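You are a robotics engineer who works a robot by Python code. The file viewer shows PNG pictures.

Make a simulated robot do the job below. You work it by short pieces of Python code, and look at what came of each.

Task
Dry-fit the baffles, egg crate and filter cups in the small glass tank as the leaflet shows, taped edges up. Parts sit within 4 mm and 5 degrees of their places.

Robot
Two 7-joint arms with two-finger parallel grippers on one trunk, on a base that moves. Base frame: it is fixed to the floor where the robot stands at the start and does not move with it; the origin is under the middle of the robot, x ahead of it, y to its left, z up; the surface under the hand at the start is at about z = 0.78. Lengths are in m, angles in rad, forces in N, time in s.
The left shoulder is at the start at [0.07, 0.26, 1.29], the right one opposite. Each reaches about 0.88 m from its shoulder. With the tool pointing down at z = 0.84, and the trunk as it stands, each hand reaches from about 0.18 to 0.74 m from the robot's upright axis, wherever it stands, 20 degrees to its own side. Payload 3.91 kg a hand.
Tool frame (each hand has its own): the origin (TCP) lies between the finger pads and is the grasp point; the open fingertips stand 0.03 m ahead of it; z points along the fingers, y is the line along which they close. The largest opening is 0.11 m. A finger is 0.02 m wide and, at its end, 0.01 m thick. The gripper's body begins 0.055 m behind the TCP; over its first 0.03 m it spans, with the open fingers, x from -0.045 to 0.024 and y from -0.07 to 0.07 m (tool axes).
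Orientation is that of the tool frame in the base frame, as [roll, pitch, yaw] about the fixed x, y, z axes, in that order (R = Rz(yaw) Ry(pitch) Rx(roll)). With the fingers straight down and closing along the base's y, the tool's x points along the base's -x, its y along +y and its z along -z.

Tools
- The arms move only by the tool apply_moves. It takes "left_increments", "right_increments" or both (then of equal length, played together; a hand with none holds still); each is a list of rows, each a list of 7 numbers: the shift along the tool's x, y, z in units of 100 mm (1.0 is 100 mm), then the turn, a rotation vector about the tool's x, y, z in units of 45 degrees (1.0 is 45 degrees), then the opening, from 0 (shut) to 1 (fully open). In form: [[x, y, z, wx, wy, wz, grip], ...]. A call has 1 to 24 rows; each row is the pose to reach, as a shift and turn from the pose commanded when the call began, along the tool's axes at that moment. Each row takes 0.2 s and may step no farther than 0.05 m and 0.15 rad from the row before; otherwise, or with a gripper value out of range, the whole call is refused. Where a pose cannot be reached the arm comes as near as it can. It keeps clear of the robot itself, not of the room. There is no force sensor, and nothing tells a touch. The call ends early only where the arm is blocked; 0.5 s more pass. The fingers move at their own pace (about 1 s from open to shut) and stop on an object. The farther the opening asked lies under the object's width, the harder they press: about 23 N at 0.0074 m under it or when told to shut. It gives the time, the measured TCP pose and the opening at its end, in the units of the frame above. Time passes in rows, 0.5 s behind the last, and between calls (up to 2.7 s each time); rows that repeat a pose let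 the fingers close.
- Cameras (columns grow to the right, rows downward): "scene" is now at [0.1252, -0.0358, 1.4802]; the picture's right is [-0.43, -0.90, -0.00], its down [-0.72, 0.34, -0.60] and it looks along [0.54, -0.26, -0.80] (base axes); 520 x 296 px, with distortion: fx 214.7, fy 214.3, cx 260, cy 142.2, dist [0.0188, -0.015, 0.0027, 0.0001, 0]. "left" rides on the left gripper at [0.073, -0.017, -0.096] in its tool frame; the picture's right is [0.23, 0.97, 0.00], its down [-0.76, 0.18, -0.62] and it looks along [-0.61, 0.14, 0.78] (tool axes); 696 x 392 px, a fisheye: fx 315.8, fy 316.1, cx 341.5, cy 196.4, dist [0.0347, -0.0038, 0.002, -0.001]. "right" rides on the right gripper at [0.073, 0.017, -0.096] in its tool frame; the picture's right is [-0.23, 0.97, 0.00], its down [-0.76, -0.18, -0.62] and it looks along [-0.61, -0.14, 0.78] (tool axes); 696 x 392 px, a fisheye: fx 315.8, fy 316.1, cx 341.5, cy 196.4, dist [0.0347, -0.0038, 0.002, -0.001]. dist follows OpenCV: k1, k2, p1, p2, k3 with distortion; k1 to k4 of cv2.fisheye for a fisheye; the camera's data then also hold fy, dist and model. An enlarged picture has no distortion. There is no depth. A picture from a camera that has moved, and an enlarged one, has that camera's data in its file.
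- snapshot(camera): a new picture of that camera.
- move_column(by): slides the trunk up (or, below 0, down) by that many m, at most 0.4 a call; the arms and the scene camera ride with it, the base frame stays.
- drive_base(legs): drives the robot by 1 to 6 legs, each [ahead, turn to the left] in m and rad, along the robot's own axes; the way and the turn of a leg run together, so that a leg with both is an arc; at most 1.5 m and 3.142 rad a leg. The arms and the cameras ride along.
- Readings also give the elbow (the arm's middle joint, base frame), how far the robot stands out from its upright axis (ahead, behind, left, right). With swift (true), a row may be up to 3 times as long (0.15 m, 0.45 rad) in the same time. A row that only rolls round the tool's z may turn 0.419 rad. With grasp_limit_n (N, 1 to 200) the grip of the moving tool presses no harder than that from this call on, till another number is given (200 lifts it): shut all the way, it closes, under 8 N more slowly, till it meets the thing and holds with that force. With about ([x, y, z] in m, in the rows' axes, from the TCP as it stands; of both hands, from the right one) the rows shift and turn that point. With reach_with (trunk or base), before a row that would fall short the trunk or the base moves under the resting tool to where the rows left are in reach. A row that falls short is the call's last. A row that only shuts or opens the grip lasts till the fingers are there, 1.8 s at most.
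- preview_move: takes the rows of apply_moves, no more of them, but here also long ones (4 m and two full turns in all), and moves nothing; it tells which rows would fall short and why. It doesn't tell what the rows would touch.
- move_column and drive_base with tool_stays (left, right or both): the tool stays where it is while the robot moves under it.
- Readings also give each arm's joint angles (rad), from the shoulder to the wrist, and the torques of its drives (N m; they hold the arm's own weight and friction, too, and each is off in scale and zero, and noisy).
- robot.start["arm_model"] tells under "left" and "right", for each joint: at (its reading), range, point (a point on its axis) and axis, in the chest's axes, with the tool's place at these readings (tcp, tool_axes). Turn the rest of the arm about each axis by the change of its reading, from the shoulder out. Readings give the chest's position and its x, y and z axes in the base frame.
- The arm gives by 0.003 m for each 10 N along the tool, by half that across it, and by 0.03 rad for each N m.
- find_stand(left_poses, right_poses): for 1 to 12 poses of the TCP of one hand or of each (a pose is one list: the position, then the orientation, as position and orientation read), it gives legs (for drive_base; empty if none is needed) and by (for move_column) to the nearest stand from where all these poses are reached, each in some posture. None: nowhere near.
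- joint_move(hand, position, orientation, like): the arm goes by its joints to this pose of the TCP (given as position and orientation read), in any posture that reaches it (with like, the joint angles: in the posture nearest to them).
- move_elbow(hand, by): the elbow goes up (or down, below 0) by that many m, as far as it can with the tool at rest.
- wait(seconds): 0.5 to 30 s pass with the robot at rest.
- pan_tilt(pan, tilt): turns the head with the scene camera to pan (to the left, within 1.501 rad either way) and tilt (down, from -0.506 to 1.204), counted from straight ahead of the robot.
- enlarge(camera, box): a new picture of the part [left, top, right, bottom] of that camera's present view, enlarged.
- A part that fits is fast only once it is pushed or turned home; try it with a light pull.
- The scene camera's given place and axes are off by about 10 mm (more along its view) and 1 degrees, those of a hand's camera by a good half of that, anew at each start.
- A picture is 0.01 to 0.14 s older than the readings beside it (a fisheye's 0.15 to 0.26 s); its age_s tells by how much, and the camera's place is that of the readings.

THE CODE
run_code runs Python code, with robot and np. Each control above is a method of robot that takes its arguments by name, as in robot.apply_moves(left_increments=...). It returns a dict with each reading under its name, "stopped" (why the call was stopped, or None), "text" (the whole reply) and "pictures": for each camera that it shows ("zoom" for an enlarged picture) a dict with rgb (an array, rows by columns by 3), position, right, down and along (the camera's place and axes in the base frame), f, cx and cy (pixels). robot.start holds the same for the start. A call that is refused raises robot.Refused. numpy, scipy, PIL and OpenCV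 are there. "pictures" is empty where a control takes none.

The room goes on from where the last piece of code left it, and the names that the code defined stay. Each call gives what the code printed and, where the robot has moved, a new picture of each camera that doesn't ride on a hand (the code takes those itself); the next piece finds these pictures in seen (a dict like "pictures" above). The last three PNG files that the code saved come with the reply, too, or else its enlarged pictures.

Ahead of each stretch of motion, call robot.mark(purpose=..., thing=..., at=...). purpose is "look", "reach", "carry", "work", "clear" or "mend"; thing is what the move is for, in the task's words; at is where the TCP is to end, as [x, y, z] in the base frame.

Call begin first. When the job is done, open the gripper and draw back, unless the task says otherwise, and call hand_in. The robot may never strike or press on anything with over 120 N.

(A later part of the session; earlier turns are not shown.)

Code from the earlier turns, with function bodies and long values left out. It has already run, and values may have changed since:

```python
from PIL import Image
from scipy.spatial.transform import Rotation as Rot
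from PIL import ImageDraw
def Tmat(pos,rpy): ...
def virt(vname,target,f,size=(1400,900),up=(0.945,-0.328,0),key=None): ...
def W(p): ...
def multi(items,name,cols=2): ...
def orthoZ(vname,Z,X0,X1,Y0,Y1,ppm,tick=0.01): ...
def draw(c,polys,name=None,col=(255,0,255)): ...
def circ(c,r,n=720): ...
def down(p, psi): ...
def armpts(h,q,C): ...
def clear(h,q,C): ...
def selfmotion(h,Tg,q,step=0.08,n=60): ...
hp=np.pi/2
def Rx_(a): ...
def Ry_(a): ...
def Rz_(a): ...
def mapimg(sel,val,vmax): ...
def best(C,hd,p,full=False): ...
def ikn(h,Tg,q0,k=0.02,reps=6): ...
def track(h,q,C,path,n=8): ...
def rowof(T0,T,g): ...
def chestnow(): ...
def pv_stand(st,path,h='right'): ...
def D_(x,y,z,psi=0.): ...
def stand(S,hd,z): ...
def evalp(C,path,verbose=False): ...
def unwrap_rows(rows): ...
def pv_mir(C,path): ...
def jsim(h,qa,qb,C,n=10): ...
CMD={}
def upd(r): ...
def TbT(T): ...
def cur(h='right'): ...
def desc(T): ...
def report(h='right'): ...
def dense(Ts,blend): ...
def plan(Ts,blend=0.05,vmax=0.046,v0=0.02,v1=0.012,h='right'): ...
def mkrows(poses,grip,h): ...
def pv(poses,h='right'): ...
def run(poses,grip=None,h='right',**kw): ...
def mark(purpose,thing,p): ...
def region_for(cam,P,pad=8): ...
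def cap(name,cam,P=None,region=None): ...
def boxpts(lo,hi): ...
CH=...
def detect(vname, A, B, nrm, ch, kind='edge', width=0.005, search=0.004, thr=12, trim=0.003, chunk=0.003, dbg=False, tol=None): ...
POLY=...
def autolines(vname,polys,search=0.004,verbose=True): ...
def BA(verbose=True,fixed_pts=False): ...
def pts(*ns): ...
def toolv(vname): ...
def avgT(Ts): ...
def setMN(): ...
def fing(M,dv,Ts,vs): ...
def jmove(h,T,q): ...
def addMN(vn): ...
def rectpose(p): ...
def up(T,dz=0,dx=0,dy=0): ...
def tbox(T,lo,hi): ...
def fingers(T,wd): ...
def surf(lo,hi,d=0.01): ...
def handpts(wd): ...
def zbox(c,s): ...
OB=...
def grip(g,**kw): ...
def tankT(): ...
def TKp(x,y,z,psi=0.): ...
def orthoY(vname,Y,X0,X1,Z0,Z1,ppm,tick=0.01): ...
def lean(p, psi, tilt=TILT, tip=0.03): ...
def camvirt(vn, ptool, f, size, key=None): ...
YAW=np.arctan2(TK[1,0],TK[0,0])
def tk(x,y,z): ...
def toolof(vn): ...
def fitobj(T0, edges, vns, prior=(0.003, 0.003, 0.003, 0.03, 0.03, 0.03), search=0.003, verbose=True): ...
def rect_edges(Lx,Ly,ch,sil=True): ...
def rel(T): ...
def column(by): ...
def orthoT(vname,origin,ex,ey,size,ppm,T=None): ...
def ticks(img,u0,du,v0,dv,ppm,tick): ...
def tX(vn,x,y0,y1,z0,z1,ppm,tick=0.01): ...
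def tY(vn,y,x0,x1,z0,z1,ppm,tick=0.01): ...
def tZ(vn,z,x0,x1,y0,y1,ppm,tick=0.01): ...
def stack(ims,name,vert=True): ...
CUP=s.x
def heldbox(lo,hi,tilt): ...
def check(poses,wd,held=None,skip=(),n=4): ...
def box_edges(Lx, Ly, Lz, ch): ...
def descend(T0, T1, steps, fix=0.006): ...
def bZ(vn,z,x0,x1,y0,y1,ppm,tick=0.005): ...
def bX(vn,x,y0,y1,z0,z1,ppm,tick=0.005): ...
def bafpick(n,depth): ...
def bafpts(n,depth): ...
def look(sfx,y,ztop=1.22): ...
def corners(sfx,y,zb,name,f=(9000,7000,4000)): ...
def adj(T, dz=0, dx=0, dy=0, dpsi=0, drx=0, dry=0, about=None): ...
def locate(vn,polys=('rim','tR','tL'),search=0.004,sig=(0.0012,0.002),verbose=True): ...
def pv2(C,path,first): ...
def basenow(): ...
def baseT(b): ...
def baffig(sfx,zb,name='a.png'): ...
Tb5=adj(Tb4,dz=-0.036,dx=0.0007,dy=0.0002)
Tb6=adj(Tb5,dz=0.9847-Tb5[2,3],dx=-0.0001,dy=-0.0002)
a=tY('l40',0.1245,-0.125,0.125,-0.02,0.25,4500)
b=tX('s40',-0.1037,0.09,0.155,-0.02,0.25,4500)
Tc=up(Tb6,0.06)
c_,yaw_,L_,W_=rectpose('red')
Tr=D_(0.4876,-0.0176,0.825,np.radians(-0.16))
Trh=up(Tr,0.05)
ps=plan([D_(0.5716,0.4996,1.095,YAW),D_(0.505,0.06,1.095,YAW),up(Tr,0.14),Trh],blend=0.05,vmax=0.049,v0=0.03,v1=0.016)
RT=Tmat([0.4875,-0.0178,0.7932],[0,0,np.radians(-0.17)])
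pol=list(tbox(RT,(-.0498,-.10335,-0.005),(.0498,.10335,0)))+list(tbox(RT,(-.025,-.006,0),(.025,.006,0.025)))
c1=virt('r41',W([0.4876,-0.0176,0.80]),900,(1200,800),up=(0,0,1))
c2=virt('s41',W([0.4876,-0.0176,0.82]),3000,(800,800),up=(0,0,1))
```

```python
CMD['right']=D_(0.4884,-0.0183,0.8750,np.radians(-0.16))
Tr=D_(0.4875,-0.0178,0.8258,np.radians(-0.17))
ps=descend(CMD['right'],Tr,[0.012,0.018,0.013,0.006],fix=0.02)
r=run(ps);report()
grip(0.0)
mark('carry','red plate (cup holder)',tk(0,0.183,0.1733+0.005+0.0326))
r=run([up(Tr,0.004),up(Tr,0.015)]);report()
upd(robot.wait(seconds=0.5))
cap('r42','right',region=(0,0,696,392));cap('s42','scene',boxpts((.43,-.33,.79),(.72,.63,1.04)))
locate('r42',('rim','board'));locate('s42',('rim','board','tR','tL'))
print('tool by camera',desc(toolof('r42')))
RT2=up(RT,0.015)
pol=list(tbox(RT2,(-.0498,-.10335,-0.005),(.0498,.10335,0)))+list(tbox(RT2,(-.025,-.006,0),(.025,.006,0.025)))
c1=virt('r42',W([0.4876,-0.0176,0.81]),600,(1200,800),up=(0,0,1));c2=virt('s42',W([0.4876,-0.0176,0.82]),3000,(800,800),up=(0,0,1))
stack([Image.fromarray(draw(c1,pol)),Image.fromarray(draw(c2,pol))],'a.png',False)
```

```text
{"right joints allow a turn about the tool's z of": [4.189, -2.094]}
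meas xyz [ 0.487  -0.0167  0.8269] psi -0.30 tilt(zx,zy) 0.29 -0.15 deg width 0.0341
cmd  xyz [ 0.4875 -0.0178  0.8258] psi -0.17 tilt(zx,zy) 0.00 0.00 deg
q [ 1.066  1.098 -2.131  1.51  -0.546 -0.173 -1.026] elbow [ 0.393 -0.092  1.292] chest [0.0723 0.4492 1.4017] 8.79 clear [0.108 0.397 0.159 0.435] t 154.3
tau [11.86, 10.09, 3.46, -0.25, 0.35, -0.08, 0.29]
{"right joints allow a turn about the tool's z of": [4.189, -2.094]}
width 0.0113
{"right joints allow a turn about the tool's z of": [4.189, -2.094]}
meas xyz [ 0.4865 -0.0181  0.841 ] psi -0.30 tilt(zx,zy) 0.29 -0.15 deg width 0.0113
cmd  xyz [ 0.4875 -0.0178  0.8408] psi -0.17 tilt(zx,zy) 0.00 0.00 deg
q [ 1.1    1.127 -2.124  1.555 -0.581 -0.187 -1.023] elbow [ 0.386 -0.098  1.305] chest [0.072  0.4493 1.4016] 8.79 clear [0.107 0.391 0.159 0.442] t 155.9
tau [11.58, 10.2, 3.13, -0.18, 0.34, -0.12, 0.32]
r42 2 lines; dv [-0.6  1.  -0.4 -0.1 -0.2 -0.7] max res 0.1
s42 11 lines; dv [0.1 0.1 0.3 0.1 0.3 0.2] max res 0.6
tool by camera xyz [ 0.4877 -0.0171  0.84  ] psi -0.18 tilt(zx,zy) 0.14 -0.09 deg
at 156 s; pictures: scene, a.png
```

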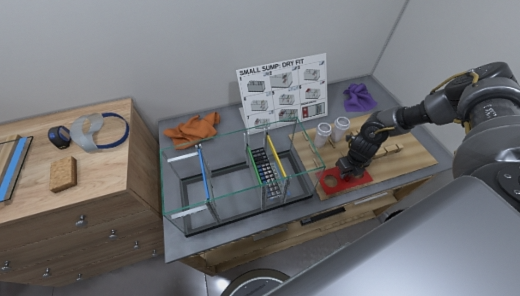

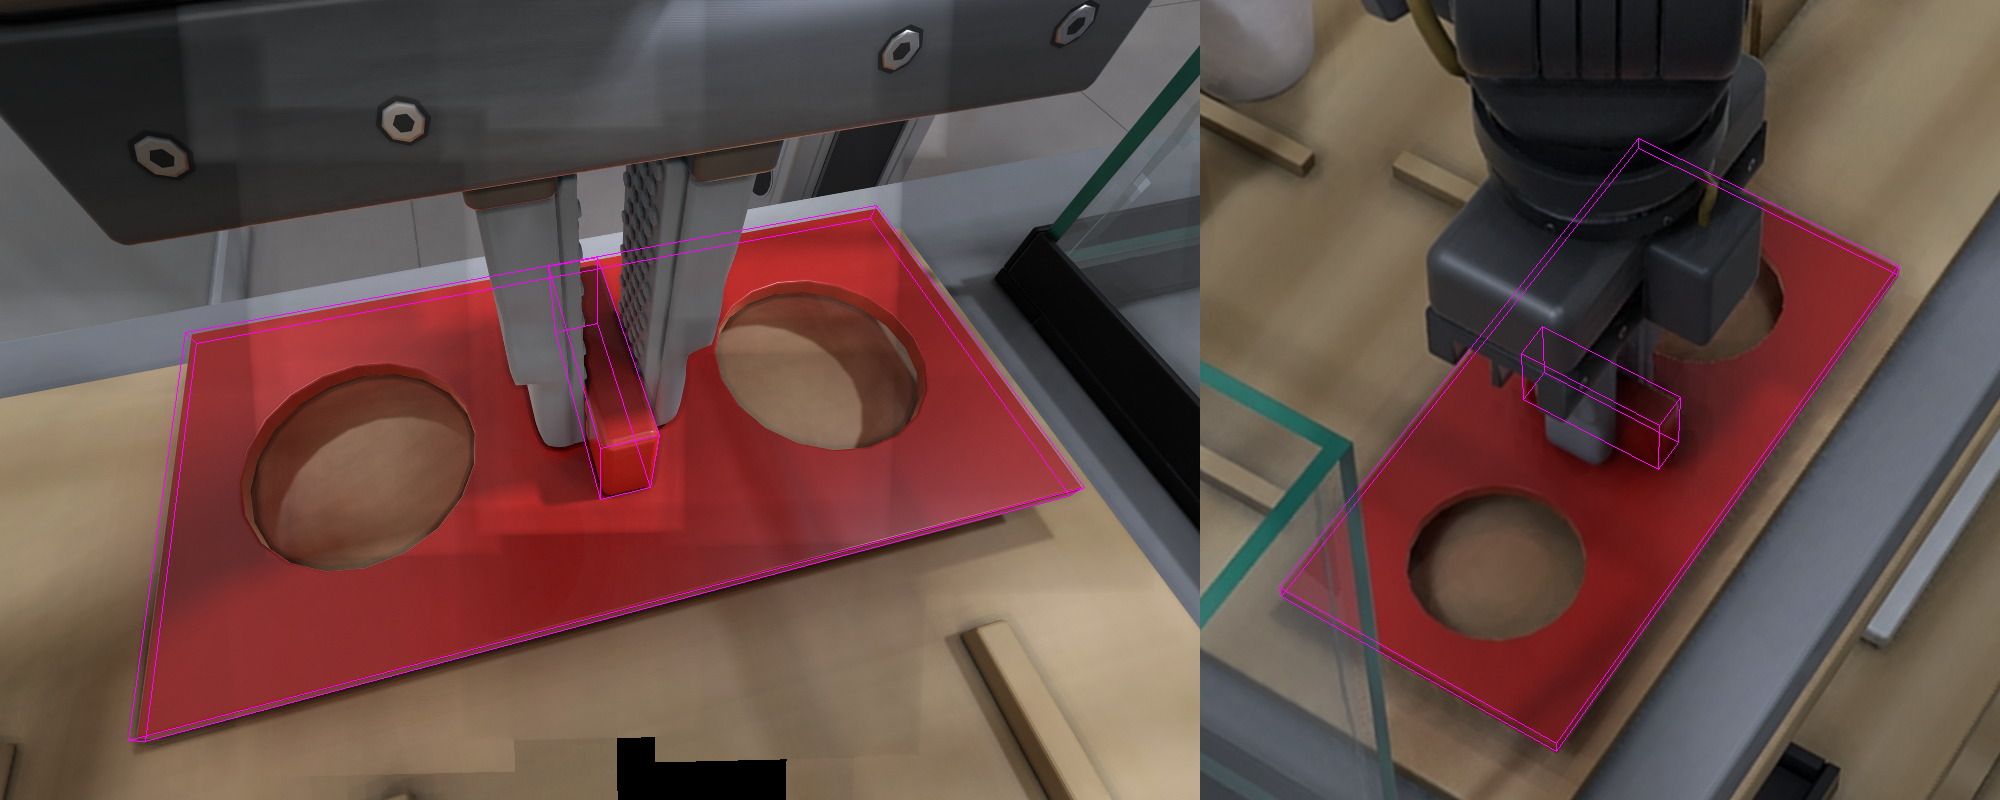

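```python
print(CH.keys(),POLY['red'])
Tp=fitobj(RT2,rect_edges(0.0996,0.2066,POLY['red'][1],sil=False),['r42'],prior=(.003,.003,.001,.02,.02,.03))
G_red=np.linalg.inv(toolof('r42'))@Tp;print(G_red[:3,3]*1000,Rot.from_matrix(np.diag([1.,-1,-1])@G_red[:3,:3]).as_euler('xyz',degrees=True))
OB.pop('handle',None)
Tr3=down(tk(0,0.183,0.2286+0.007+0.005+0.0326),YAW+hp)
ps=plan([D_(0.495,-0.0178,1.10,0),D_(0.565,0.50,1.095,YAW+hp),up(Tr3,0.028),Tr3],blend=0.05,vmax=0.046,v0=0.02,v1=0.012)
held=surf((-.0498,-.10335,0.0326),(.0498,.10335,0.0376),0.006)
check(ps,0.012,held);print(pv(ps));print(desc(Tr3))
```

```text
dict_keys(['teal', 'blue', 'red', 'tan', 'white', 'dark', 'lum', 'yellow', 'green']) (['rFR', 'rFL', 'rBL', 'rBR'], 'red', 'sil')
fit [('r42', 0, 66, [0.2, 0.2]), ('r42', 1, 47, [-0.2, -0.3]), ('r42', 2, 31, [0.4, 0.0]), ('r42', 3, 31, [-0.4, 0.1])]
 d [-0.2  0.7 -1.2 -1.   1.7 -0.5] sd [0.1 0.2 0.1 2.6 2.3 1.5]
[-0.4146 -0.0044 33.0594] [ 0.035   0.2326 -0.0217]
rows 21 near: ['held/wallB 7@20', 'held/wallF 7@20', 'held/wallL 7@20', 'held/railB500 22@20', 'held/railF500 22@20', 'held/bl 32@20', 'held/rack1 35@0']
every row is in reach
xyz [0.569  0.5595 1.0636] psi 89.80 tilt(zx,zy) 0.00 0.00 deg
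at 156 s; pictures: scene
```

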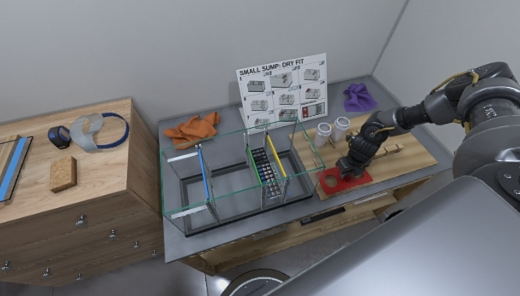

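```python
Tr3=up(Tr3,0,0.001,0)
ps=plan([D_(0.495,-0.0178,1.10,0),D_(0.565,0.50,1.095,YAW+hp),up(Tr3,0.028),Tr3],blend=0.05,vmax=0.046,v0=0.02,v1=0.012)
r=run(ps);report()
upd(robot.wait(seconds=0.5))
def look2(sfx,lo=(.45,.12,.79),hi=(.69,.63,1.08)):
    P=boxpts(lo,hi)
    cap('r'+sfx,'right',region=(0,0,696,392));cap('s'+sfx,'scene',P);cap('l'+sfx,'left',P)
    for c in'slr': locate(c+sfx)
    print('tool by camera',desc(toolof('r'+sfx)))
look2('43')
Tp=toolof('r43')@G_red;print('by hand',rel(Tp))
Tp2=fitobj(Tp,box_edges(0.0996,0.2066,0.005,'red'),['r43','s43','l43'],prior=(.003,.003,.002,.02,.02,.03));print(rel(Tp2))
pol=list(tbox(Tp2,(-.0498,-.1033,-0.005),(.0498,.1033,0)))
ims=[draw(virt(c+'43',W(Tp2[:3,3]),f,(1000,700),up=(0,0,1)),pol) for c,f in zip('slr',(2200,1500,520))]
multi(ims,'a.png',2)
```

```text
{"right joints allow a turn about the tool's z of": [4.538, -1.92]}
meas xyz [0.5688 0.56   1.0618] psi 89.88 tilt(zx,zy) -0.09 0.23 deg width 0.0113
cmd  xyz [0.57   0.5595 1.0636] psi 89.80 tilt(zx,zy) 0.00 0.00 deg
q [ 1.635 -0.143 -1.981  1.351 -1.169  0.152 -1.475] elbow [0.536 0.342 1.413] chest [0.0702 0.4504 1.4027] 8.79 clear [0.138 0.694 0.158 0.258] t 161.3
tau [22.2, 1.6, 5.03, -1.62, 0.43, -0.09, 0.32]
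s43 9 lines; dv [0.3 0.3 0.5 0.2 0.2 0.3] max res 0.5
l43 8 lines; dv [-0.6  0.1  1.5  1.4  1.2  0.2] max res 1.1
r43 5 lines; dv [-0.3  0.3 -1.1 -0.6 -0.1 -2.5] max res 0.2
tool by camera xyz [0.569  0.5592 1.0629] psi 89.94 tilt(zx,zy) -0.16 0.10 deg
by hand tank xyz mm [ -0.1 182.4 239. ] rpy deg [ 0.19  0.13 90.12]
fit [('r43', 1, 38, [-2.0, -2.3]), ('r43', 2, 47, [0.9, 1.8]), ('r43', 4, 31, [0.3, 1.7]), ('r43', 6, 31, [0.5, -1.2]), ('s43', 0, 34, [0.6, 0.4]), ('s43', 3, 66, [2.3, 1.2]), ('s43', 5, 31, [6.1, 5.0]), ('s43', 6, 8, [0.1, 0.1]), ('l43', 1, 66, [-1.2, -0.4]), ('l43', 2, 52, [-0.9, -0.5]), ('l43', 5, 31, [-1.1, -2.2]), ('l43', 6, 31, [0.0, -1.6])]
 d [-0.6 -0.2  0.1  2.  -5.5 -0.8] sd [0.1 0.2 0.1 1.5 2.1 1.4]
tank xyz mm [  0.1 181.8 239. ] rpy deg [ 0.31 -0.19 90.08]
at 162 s; pictures: scene, a.png
```

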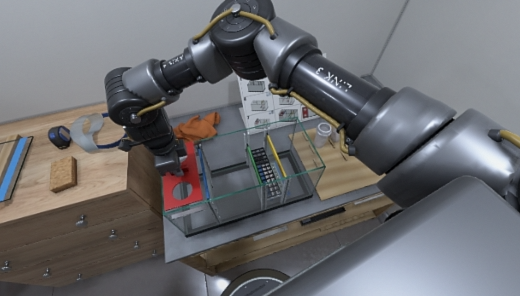

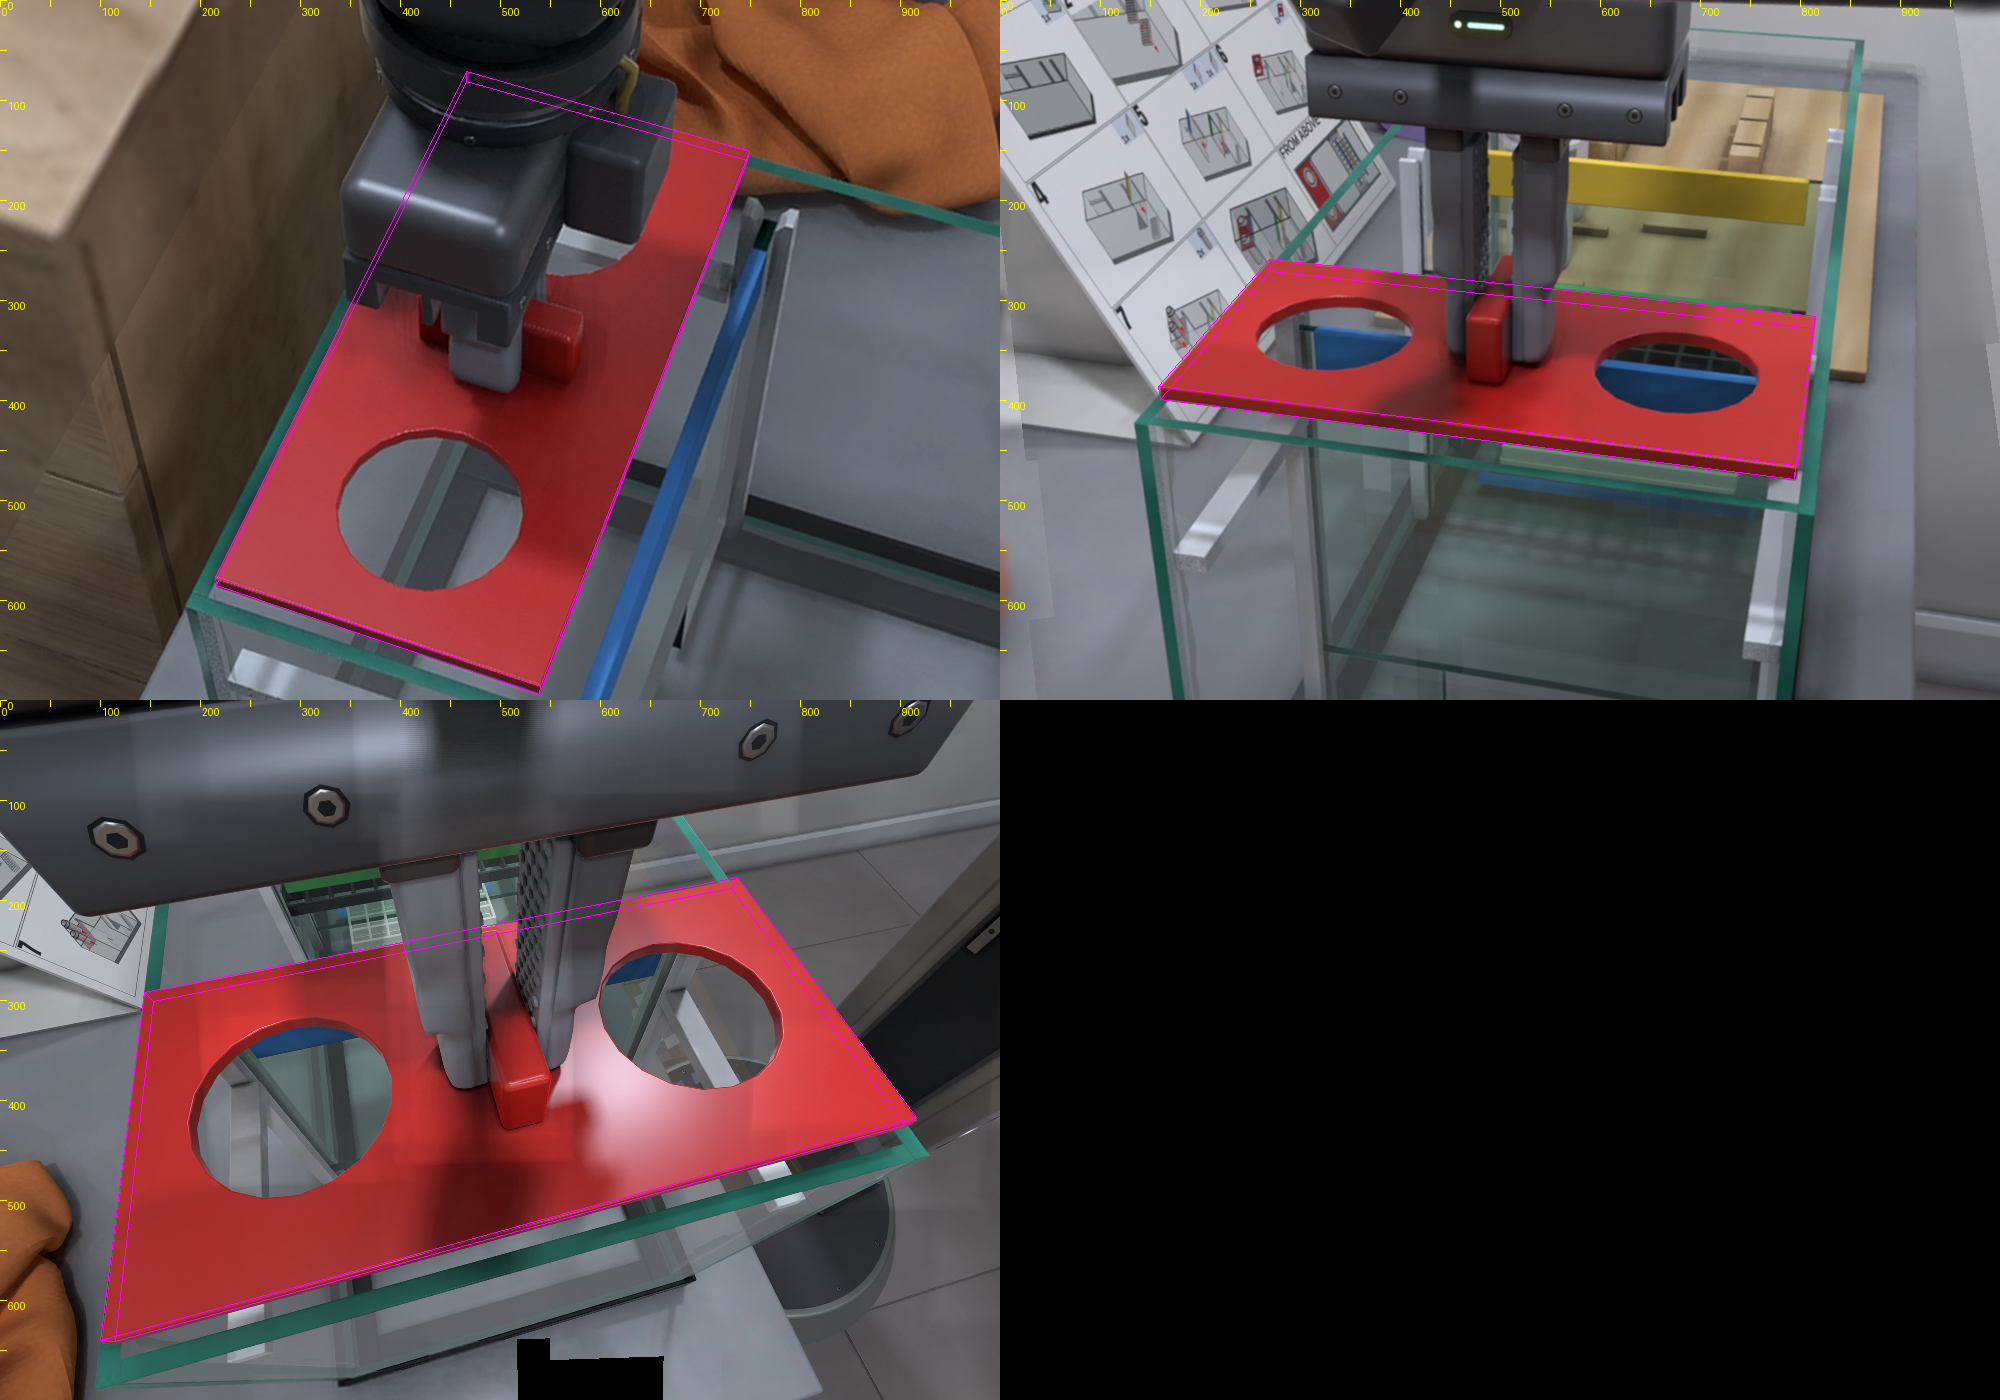

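```python
ppm=12000
a=tY('l43',0.232,-0.125,-0.085,0.215,0.25,ppm,0.005);b=tY('l43',0.232,0.085,0.125,0.215,0.25,ppm,0.005)
c=tZ('r43',0.2286,-0.12,-0.085,0.21,0.25,ppm,0.005);d=tZ('r43',0.2286,0.085,0.12,0.21,0.25,ppm,0.005)
e=tZ('r43',0.239,-0.12,-0.085,0.21,0.25,ppm,0.005);f=tZ('r43',0.239,0.085,0.12,0.21,0.25,ppm,0.005)
g=tZ('s43',0.234,-0.12,-0.085,0.115,0.155,ppm,0.005);h_=tZ('s43',0.2135,-0.12,-0.085,0.115,0.155,ppm,0.005)
o=Image.new('RGB',(490*4,430*2))
for i,im in enumerate((a,b,g,h_,c,d,e,f)): o.paste(im,((i%4)*490,(i//4)*430))
o.save('a.png')
```

```text
at 162 s; pictures: a.png
```

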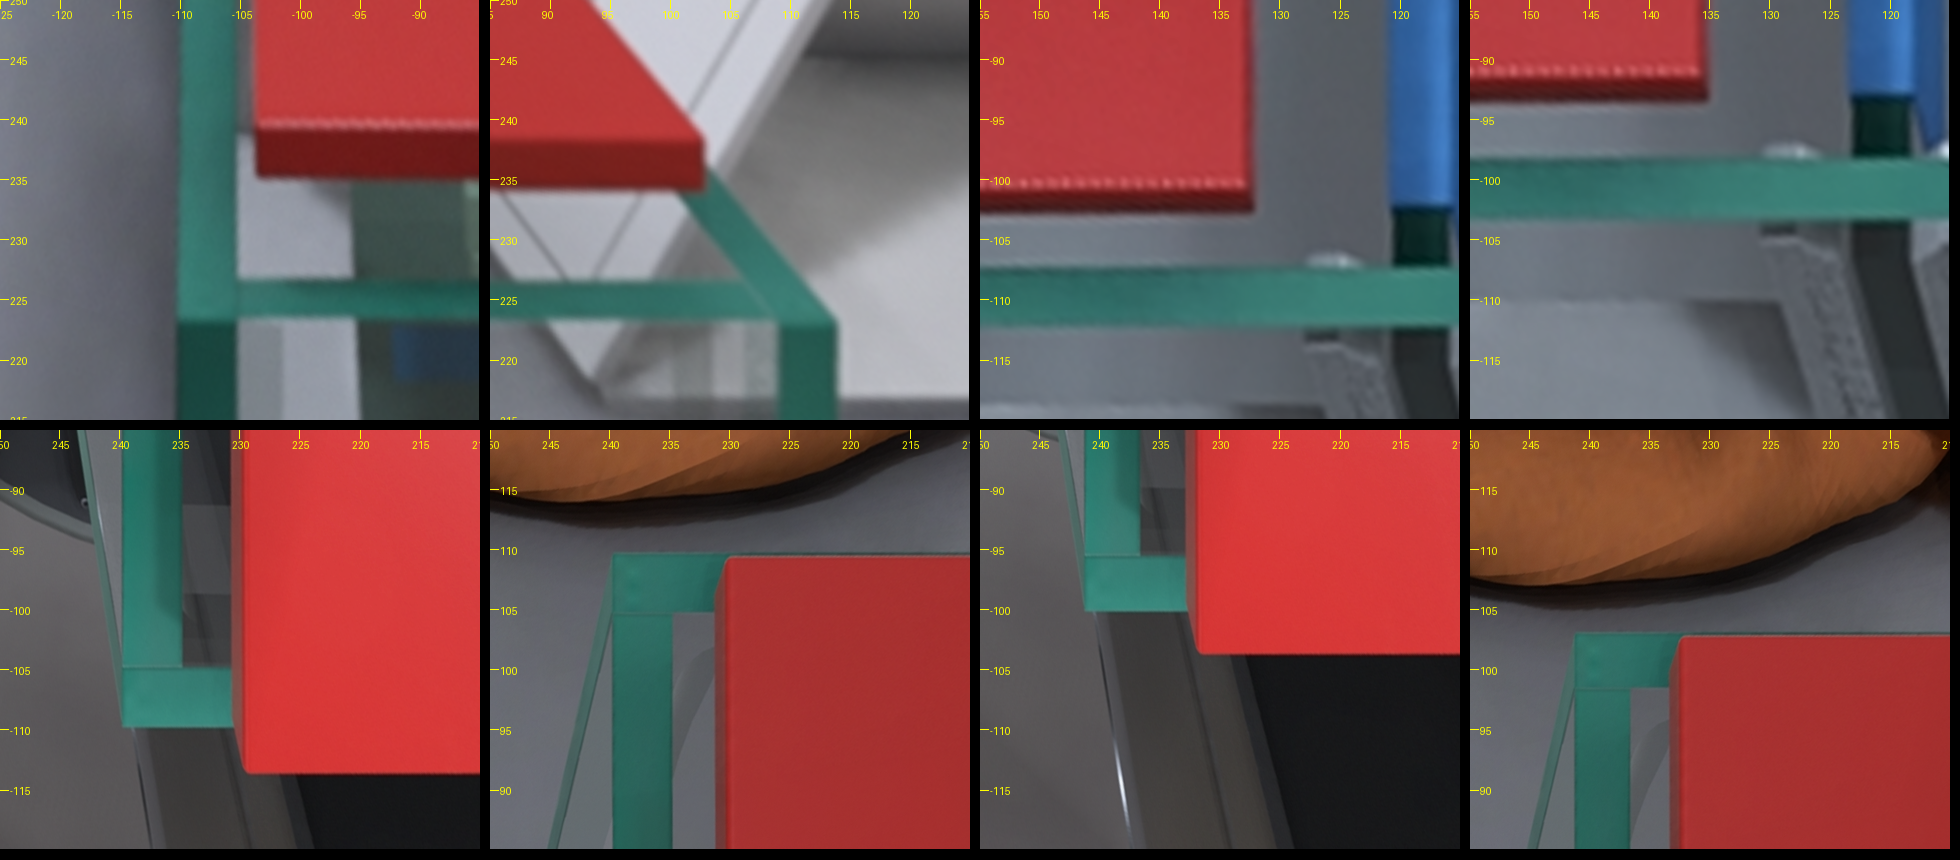

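```python
Tr4=adj(Tr3,dz=-0.0618,dx=0.0001,dy=0.0008,dpsi=-0.05)
ps=descend(Tr3,Tr4,[0.002,0.004,0.005,0.006,0.007,0.009,0.010,0.008,0.006,0.003,0.002],fix=0.002)
check(ps,0.012,held);print(pv(ps))
r=run(ps);report()
upd(robot.wait(seconds=0.5))
look2('44')
Tp=toolof('r44')@G_red;print('by hand',rel(Tp))
Tp2=fitobj(Tp,box_edges(0.0996,0.2066,0.005,'red'),['r44','s44','l44'],prior=(.003,.003,.002,.02,.02,.03));print(rel(Tp2))
a=tY('l44',0.233,-0.125,0.125,0.14,0.25,7000);b=tX('s44',-0.104,0.105,0.255,0.14,0.25,7000)
stack([a,b],'a.png')
```

```text
rows 11 near: ['held/wallB 0@2', 'held/railB500 1@4', 'held/wallL 1@2', 'held/railF500 2@4', 'held/wallF 3@2', 'held/bl 9@5']
every row is in reach
{"right joints allow a turn about the tool's z of": [4.712, -1.745]}
meas xyz [0.57   0.5615 1.0023] psi 89.77 tilt(zx,zy) -0.03 0.11 deg width 0.0113
cmd  xyz [0.5701 0.5603 1.0018] psi 89.75 tilt(zx,zy) 0.00 0.00 deg
q [ 1.522 -0.176 -2.054  1.244 -1.1    0.101 -1.531] elbow [0.527 0.353 1.37 ] chest [0.0701 0.4504 1.4028] 8.79 clear [0.081 0.694 0.159 0.225] t 164.3
tau [21.41, -1.12, 4.57, -1.94, 0.26, 0.15, 0.22]
s44 9 lines; dv [0.  0.3 0.1 0.3 0.4 0.1] max res 0.5
l44 6 lines; dv [-0.   0.1  1.3  1.4  0.5  0.8] max res 0.3
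r44 3 lines; dv [-0.2 -0.5 -0.5 -1.2  0.5 -1.7] max res 0.3
tool by camera xyz [0.5691 0.5606 1.0022] psi 89.95 tilt(zx,zy) -0.04 0.18 deg
by hand tank xyz mm [  0.1 183.9 178.3] rpy deg [ 0.08  0.06 90.13]
fit [('r44', 1, 44, [0.3, -0.1]), ('r44', 2, 45, [-0.5, 0.2]), ('r44', 4, 29, [0.3, 0.9]), ('r44', 6, 29, [-0.2, -1.1]), ('s44', 0, 31, [-0.5, -0.3]), ('s44', 3, 62, [1.6, 2.4]), ('s44', 5, 31, [4.7, 4.1]), ('s44', 6, 8, [-0.1, 0.2]), ('l44', 1, 66, [-1.7, -1.2]), ('l44', 2, 51, [-0.4, 0.7]), ('l44', 5, 29, [-0.5, -0.6]), ('l44', 6, 30, [-0.2, -1.1])]
 d [-0.1 -0.2  0.1  0.5 -3.2 -0.5] sd [0.1 0.1 0.1 1.4 2.2 1.1]
tank xyz mm [  0.3 183.8 178.4] rpy deg [ 0.11 -0.13 90.1 ]
at 165 s; pictures: scene, a.png
```

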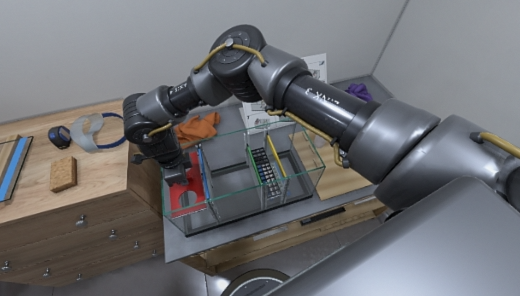

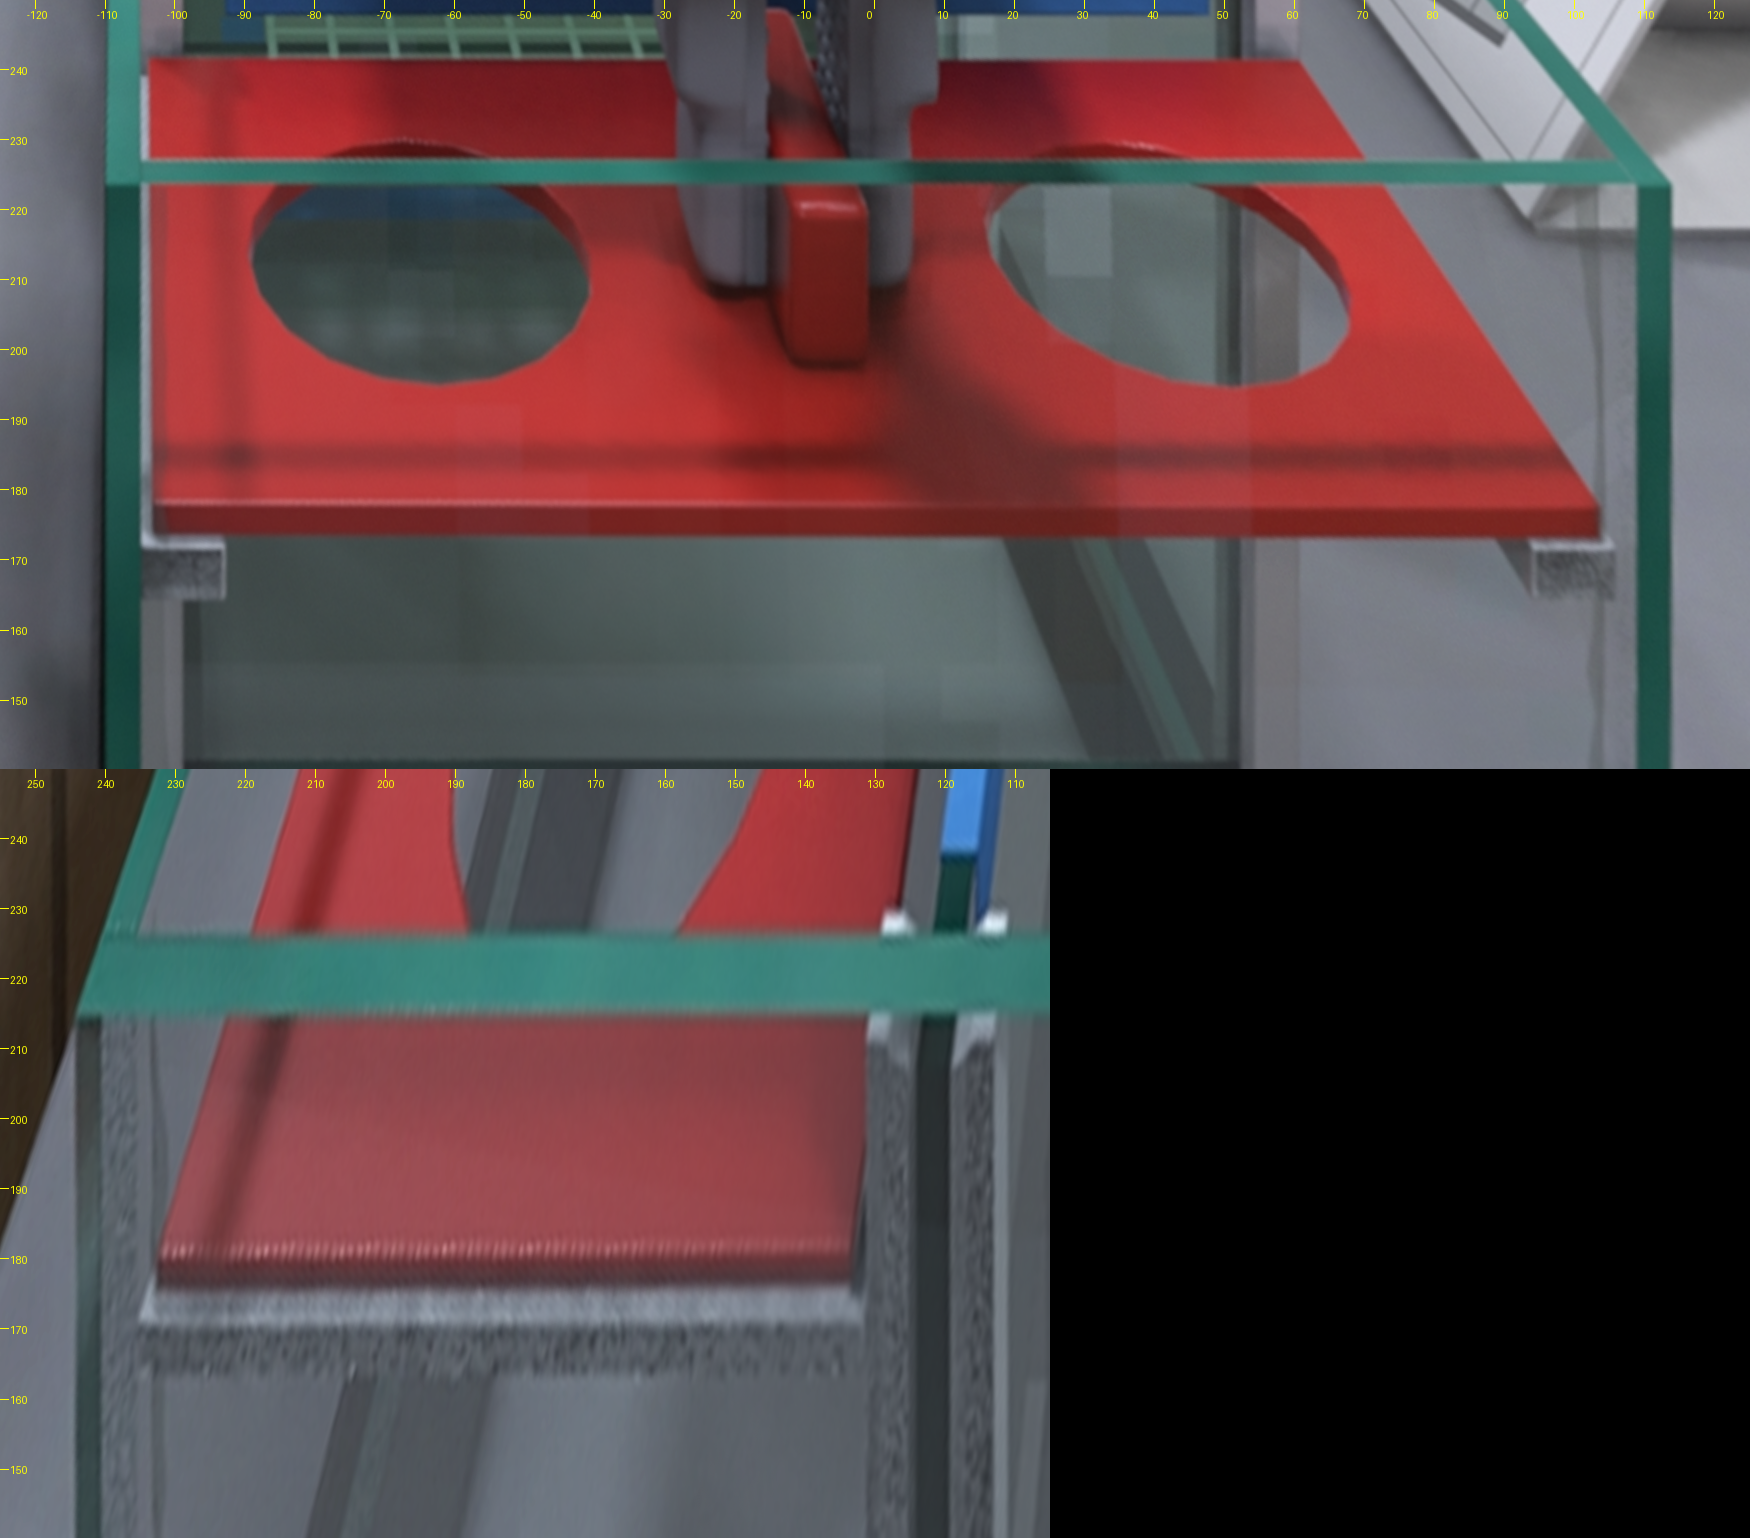

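```python
ppm=7000
ims=[]
for vn in ['s41','s43','r35','l37']:
    for (cx_,cy_) in((CUP[0],CUP[1]),(CUP[2],CUP[3])):
        im=orthoZ(vn,0.9059,cx_-0.035,cx_+0.035,cy_-0.035,cy_+0.035,ppm);d=ImageDraw.Draw(im);R=0.0267*ppm;c0=0.035*ppm
        d.ellipse([c0-R,c0-R,c0+R,c0+R],outline=(255,0,255));ims.append(np.array(im))
o=Image.new('RGB',(495*4,495*2))
for i,im in enumerate(ims): o.paste(Image.fromarray(im),((i//2)*495,(i%2)*495))
o.save('a.png')
ims=[]
for vn in ['r44','s44']:
    for cx_ in(-0.060,0.060):
        im=tZ(vn,0.1783,cx_-0.035,cx_+0.035,0.183-0.035,0.183+0.035,ppm);d=ImageDraw.Draw(im);R=0.0278*ppm;c0=0.035*ppm
        d.ellipse([c0-R,c0-R,c0+R,c0+R],outline=(0,255,255));ims.append(im)
stack(ims,'b.png',False)
```

```text
at 165 s; pictures: a.png, b.png
```

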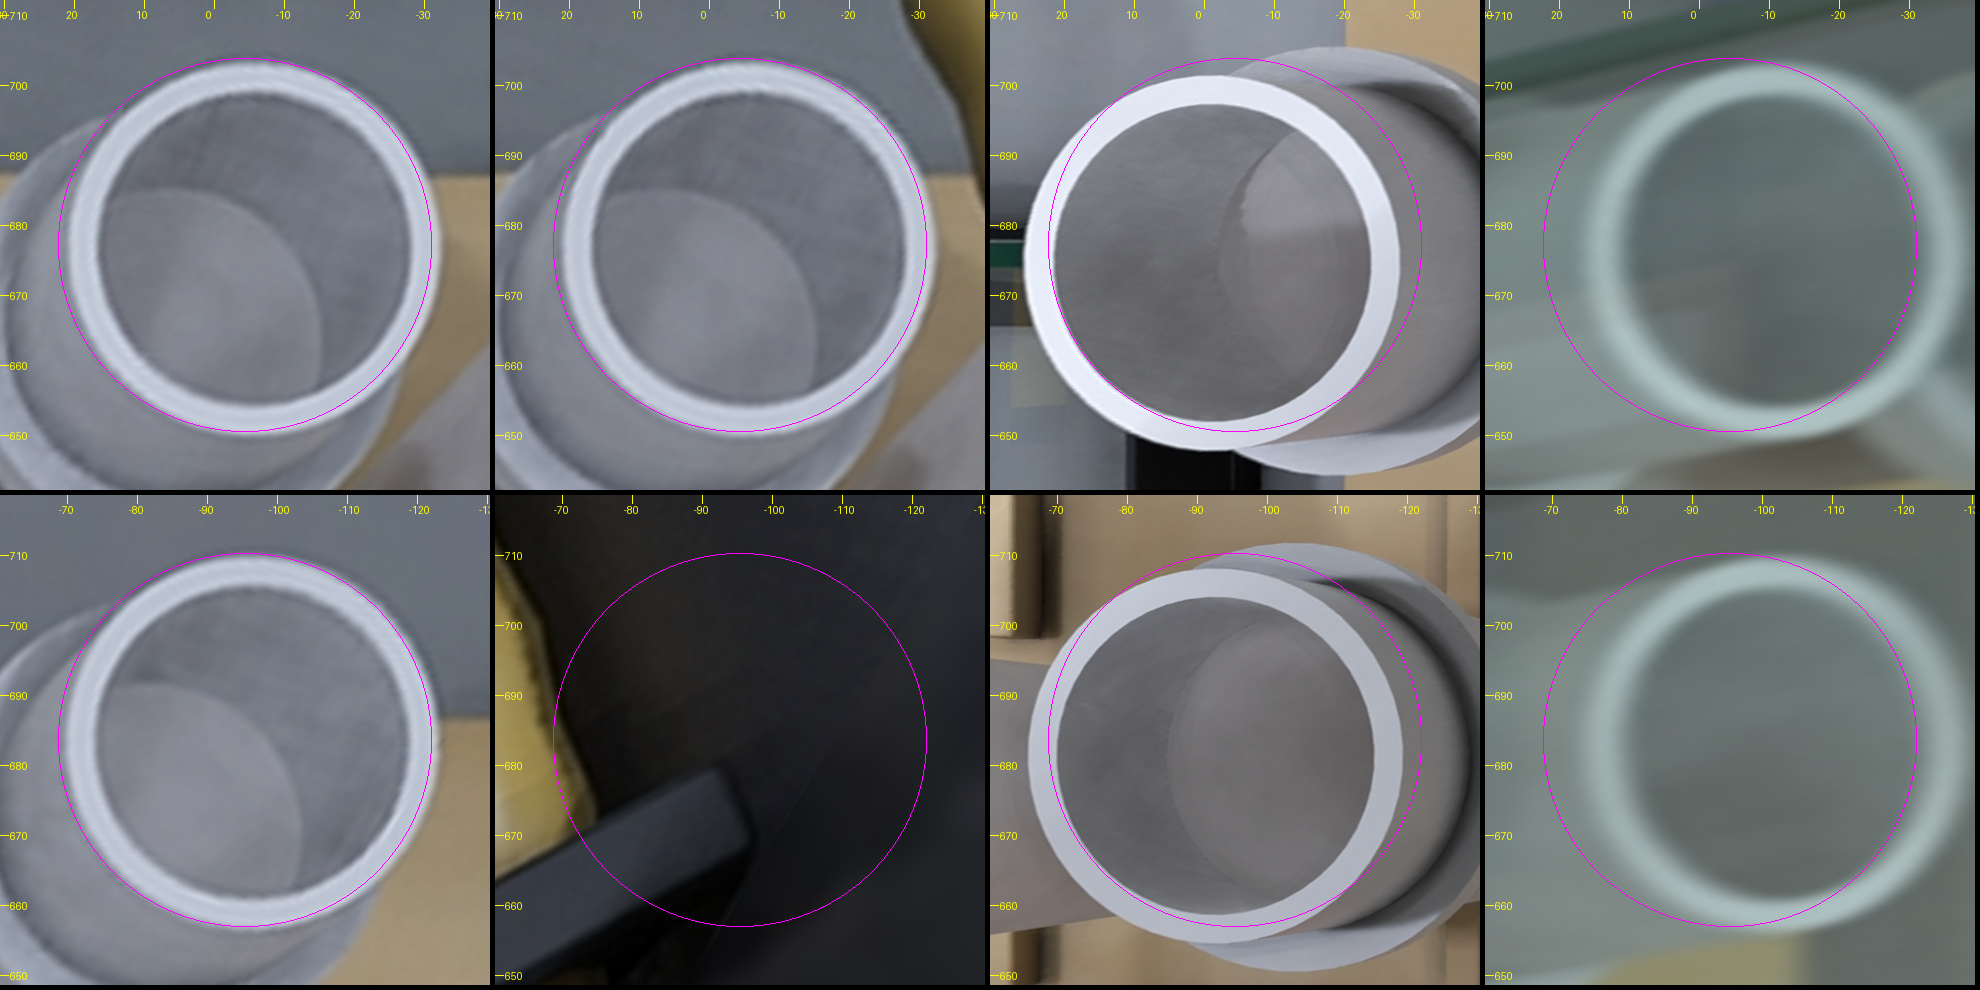

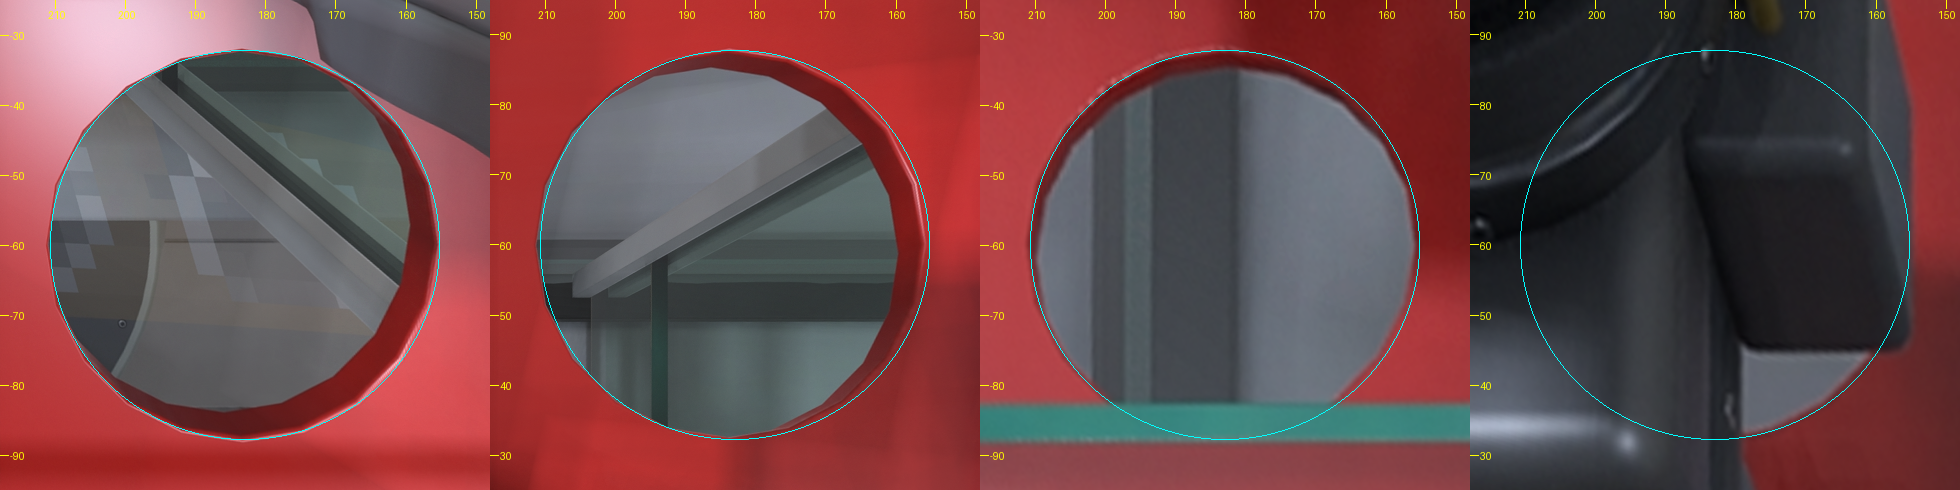

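```python
C1=np.array([0.6749,-0.0040]);C2=np.array([0.6815,-0.0944])
def cuppol(c,zt,prof=((0.0265,0),(0.0265,-0.016),(0.0325,-0.016),(0.0325,-0.020),(0.025,-0.020),(0.023,-0.1203))):
    return [W(circ((c[0],c[1],zt+dz),r,73)) for r,dz in prof]
ims=[]
for vn,f in(('s41',5500),('r35',1700),('l37',6500)):
    c=virt(vn,W([*C1,0.85]) if vn!='r35' else W([*C2,0.86]),f,(620,900),up=(0,0,1))
    ims.append(Image.fromarray(draw(c,cuppol(C1 if vn!='r35' else C2,0.9082))))
stack(ims,'a.png',False)
```

```text
at 165 s; pictures: a.png
```

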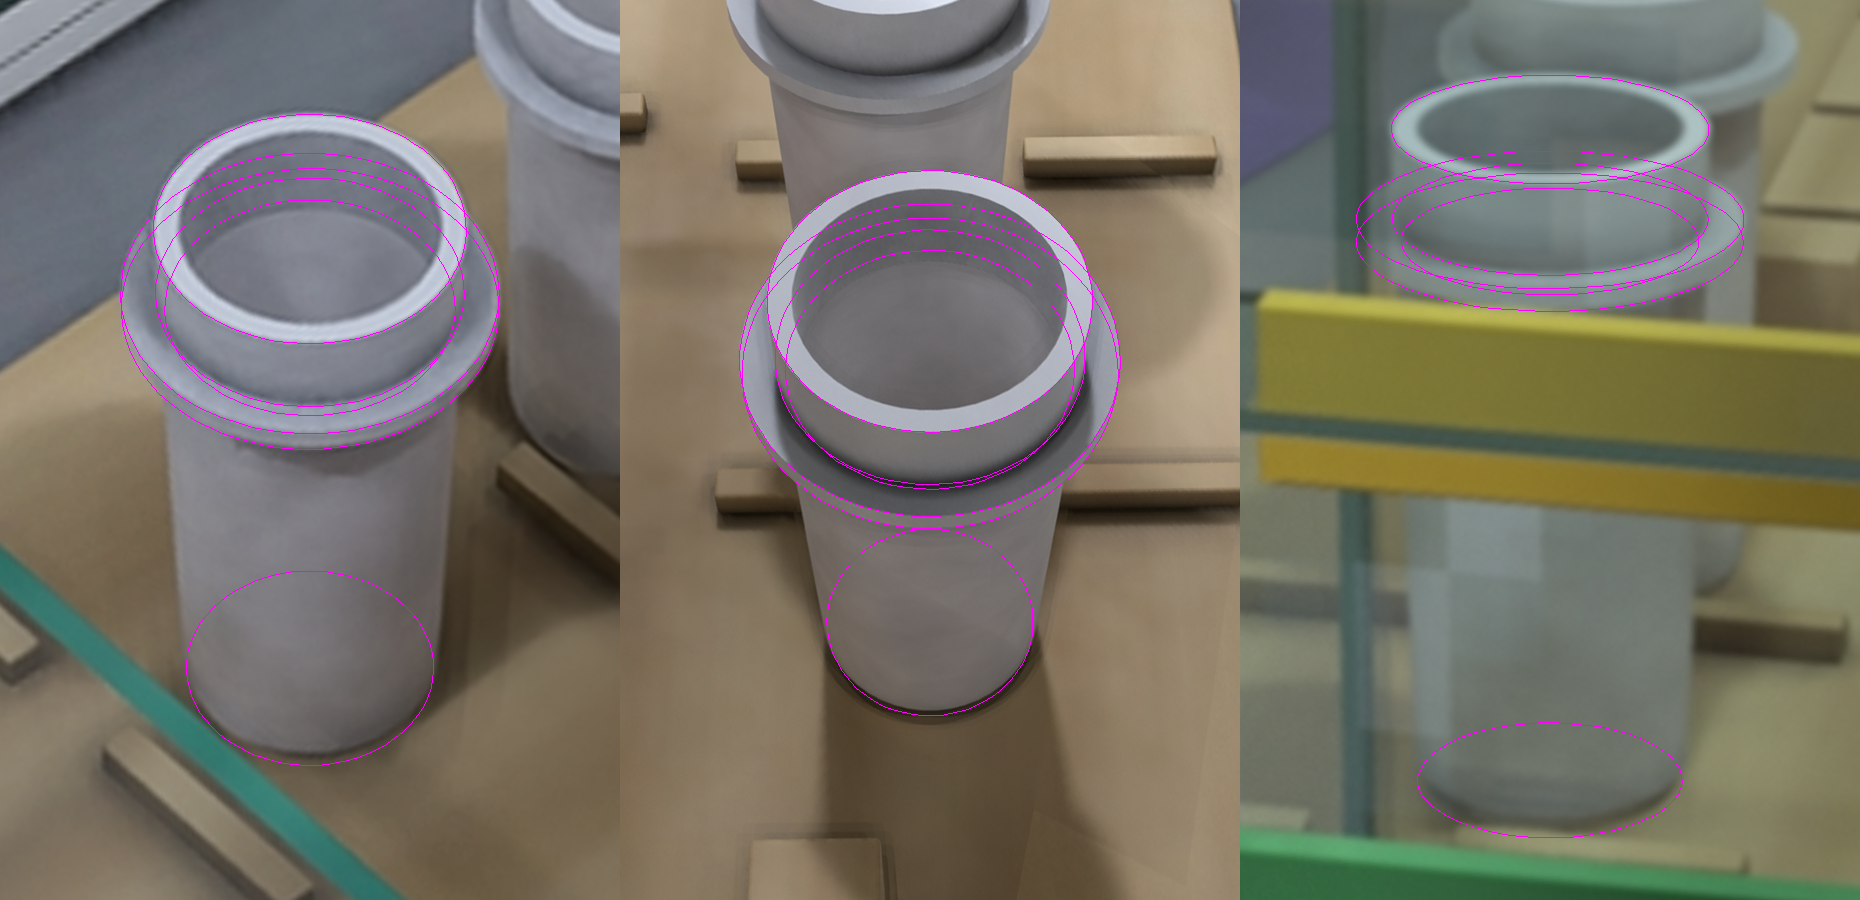

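```python
Tc=up(Tr4,0.055)
mark('clear','red plate (cup holder)',Tc[:3,3])
ps=[Tr4,up(Tr4,0.010),up(Tr4,0.030),Tc]
r=run(ps,0.034/0.11)
OB['plate']=((0.465,0.510,0.963),(0.673,0.610,0.9685));OB['handle']=((0.563,0.535,0.96),(0.575,0.585,0.9935))
OB['cup1']=((C1[0]-.0325,C1[1]-.0325,0.78),(C1[0]+.0325,C1[1]+.0325,0.8922));OB['col1']=((C1[0]-.0265,C1[1]-.0265,0.78),(C1[0]+.0265,C1[1]+.0265,0.9082))
OB['cup2']=((C2[0]-.0325,C2[1]-.0325,0.78),(C2[0]+.0325,C2[1]+.0325,0.8922));OB['col2']=((C2[0]-.0265,C2[1]-.0265,0.78),(C2[0]+.0265,C2[1]+.0265,0.9082))
Tk=D_(C1[0],C1[1],0.9242,YAW);Tkh=up(Tk,0.04)
ps=plan([D_(0.571,0.555,1.10,YAW+hp),D_(0.665,0.05,1.10,YAW),up(Tk,0.12),Tkh],blend=0.05,vmax=0.049,v0=0.03,v1=0.016)
check(ps,0.072);print(pv(ps))
# clearance of the opened fingers at the two holes
sv=CMD['right']
for x in(0.06,-0.06):
    T=down(tk(x,0.1834,0.1983+0.016),YAW);CMD['right']=T;check([T],0.059)
CMD['right']=sv
```

```text
{"right joints allow a turn about the tool's z of": [4.538, -1.92]}
rows 17 near: ['fing/col1 28@16', 'fing/col2 31@16']
every row is in reach
rows 1 near: ['fing/wallL 6@0', 'fing/plate 6@0', 'fing/bl 14@0', 'fing/railB500 24@0', 'fing/wallB 32@0']
rows 1 near: ['fing/wallL 5@0', 'fing/plate 6@0', 'fing/bl 14@0', 'fing/railF500 26@0', 'fing/wallF 33@0']
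at 167 s; pictures: scene
```

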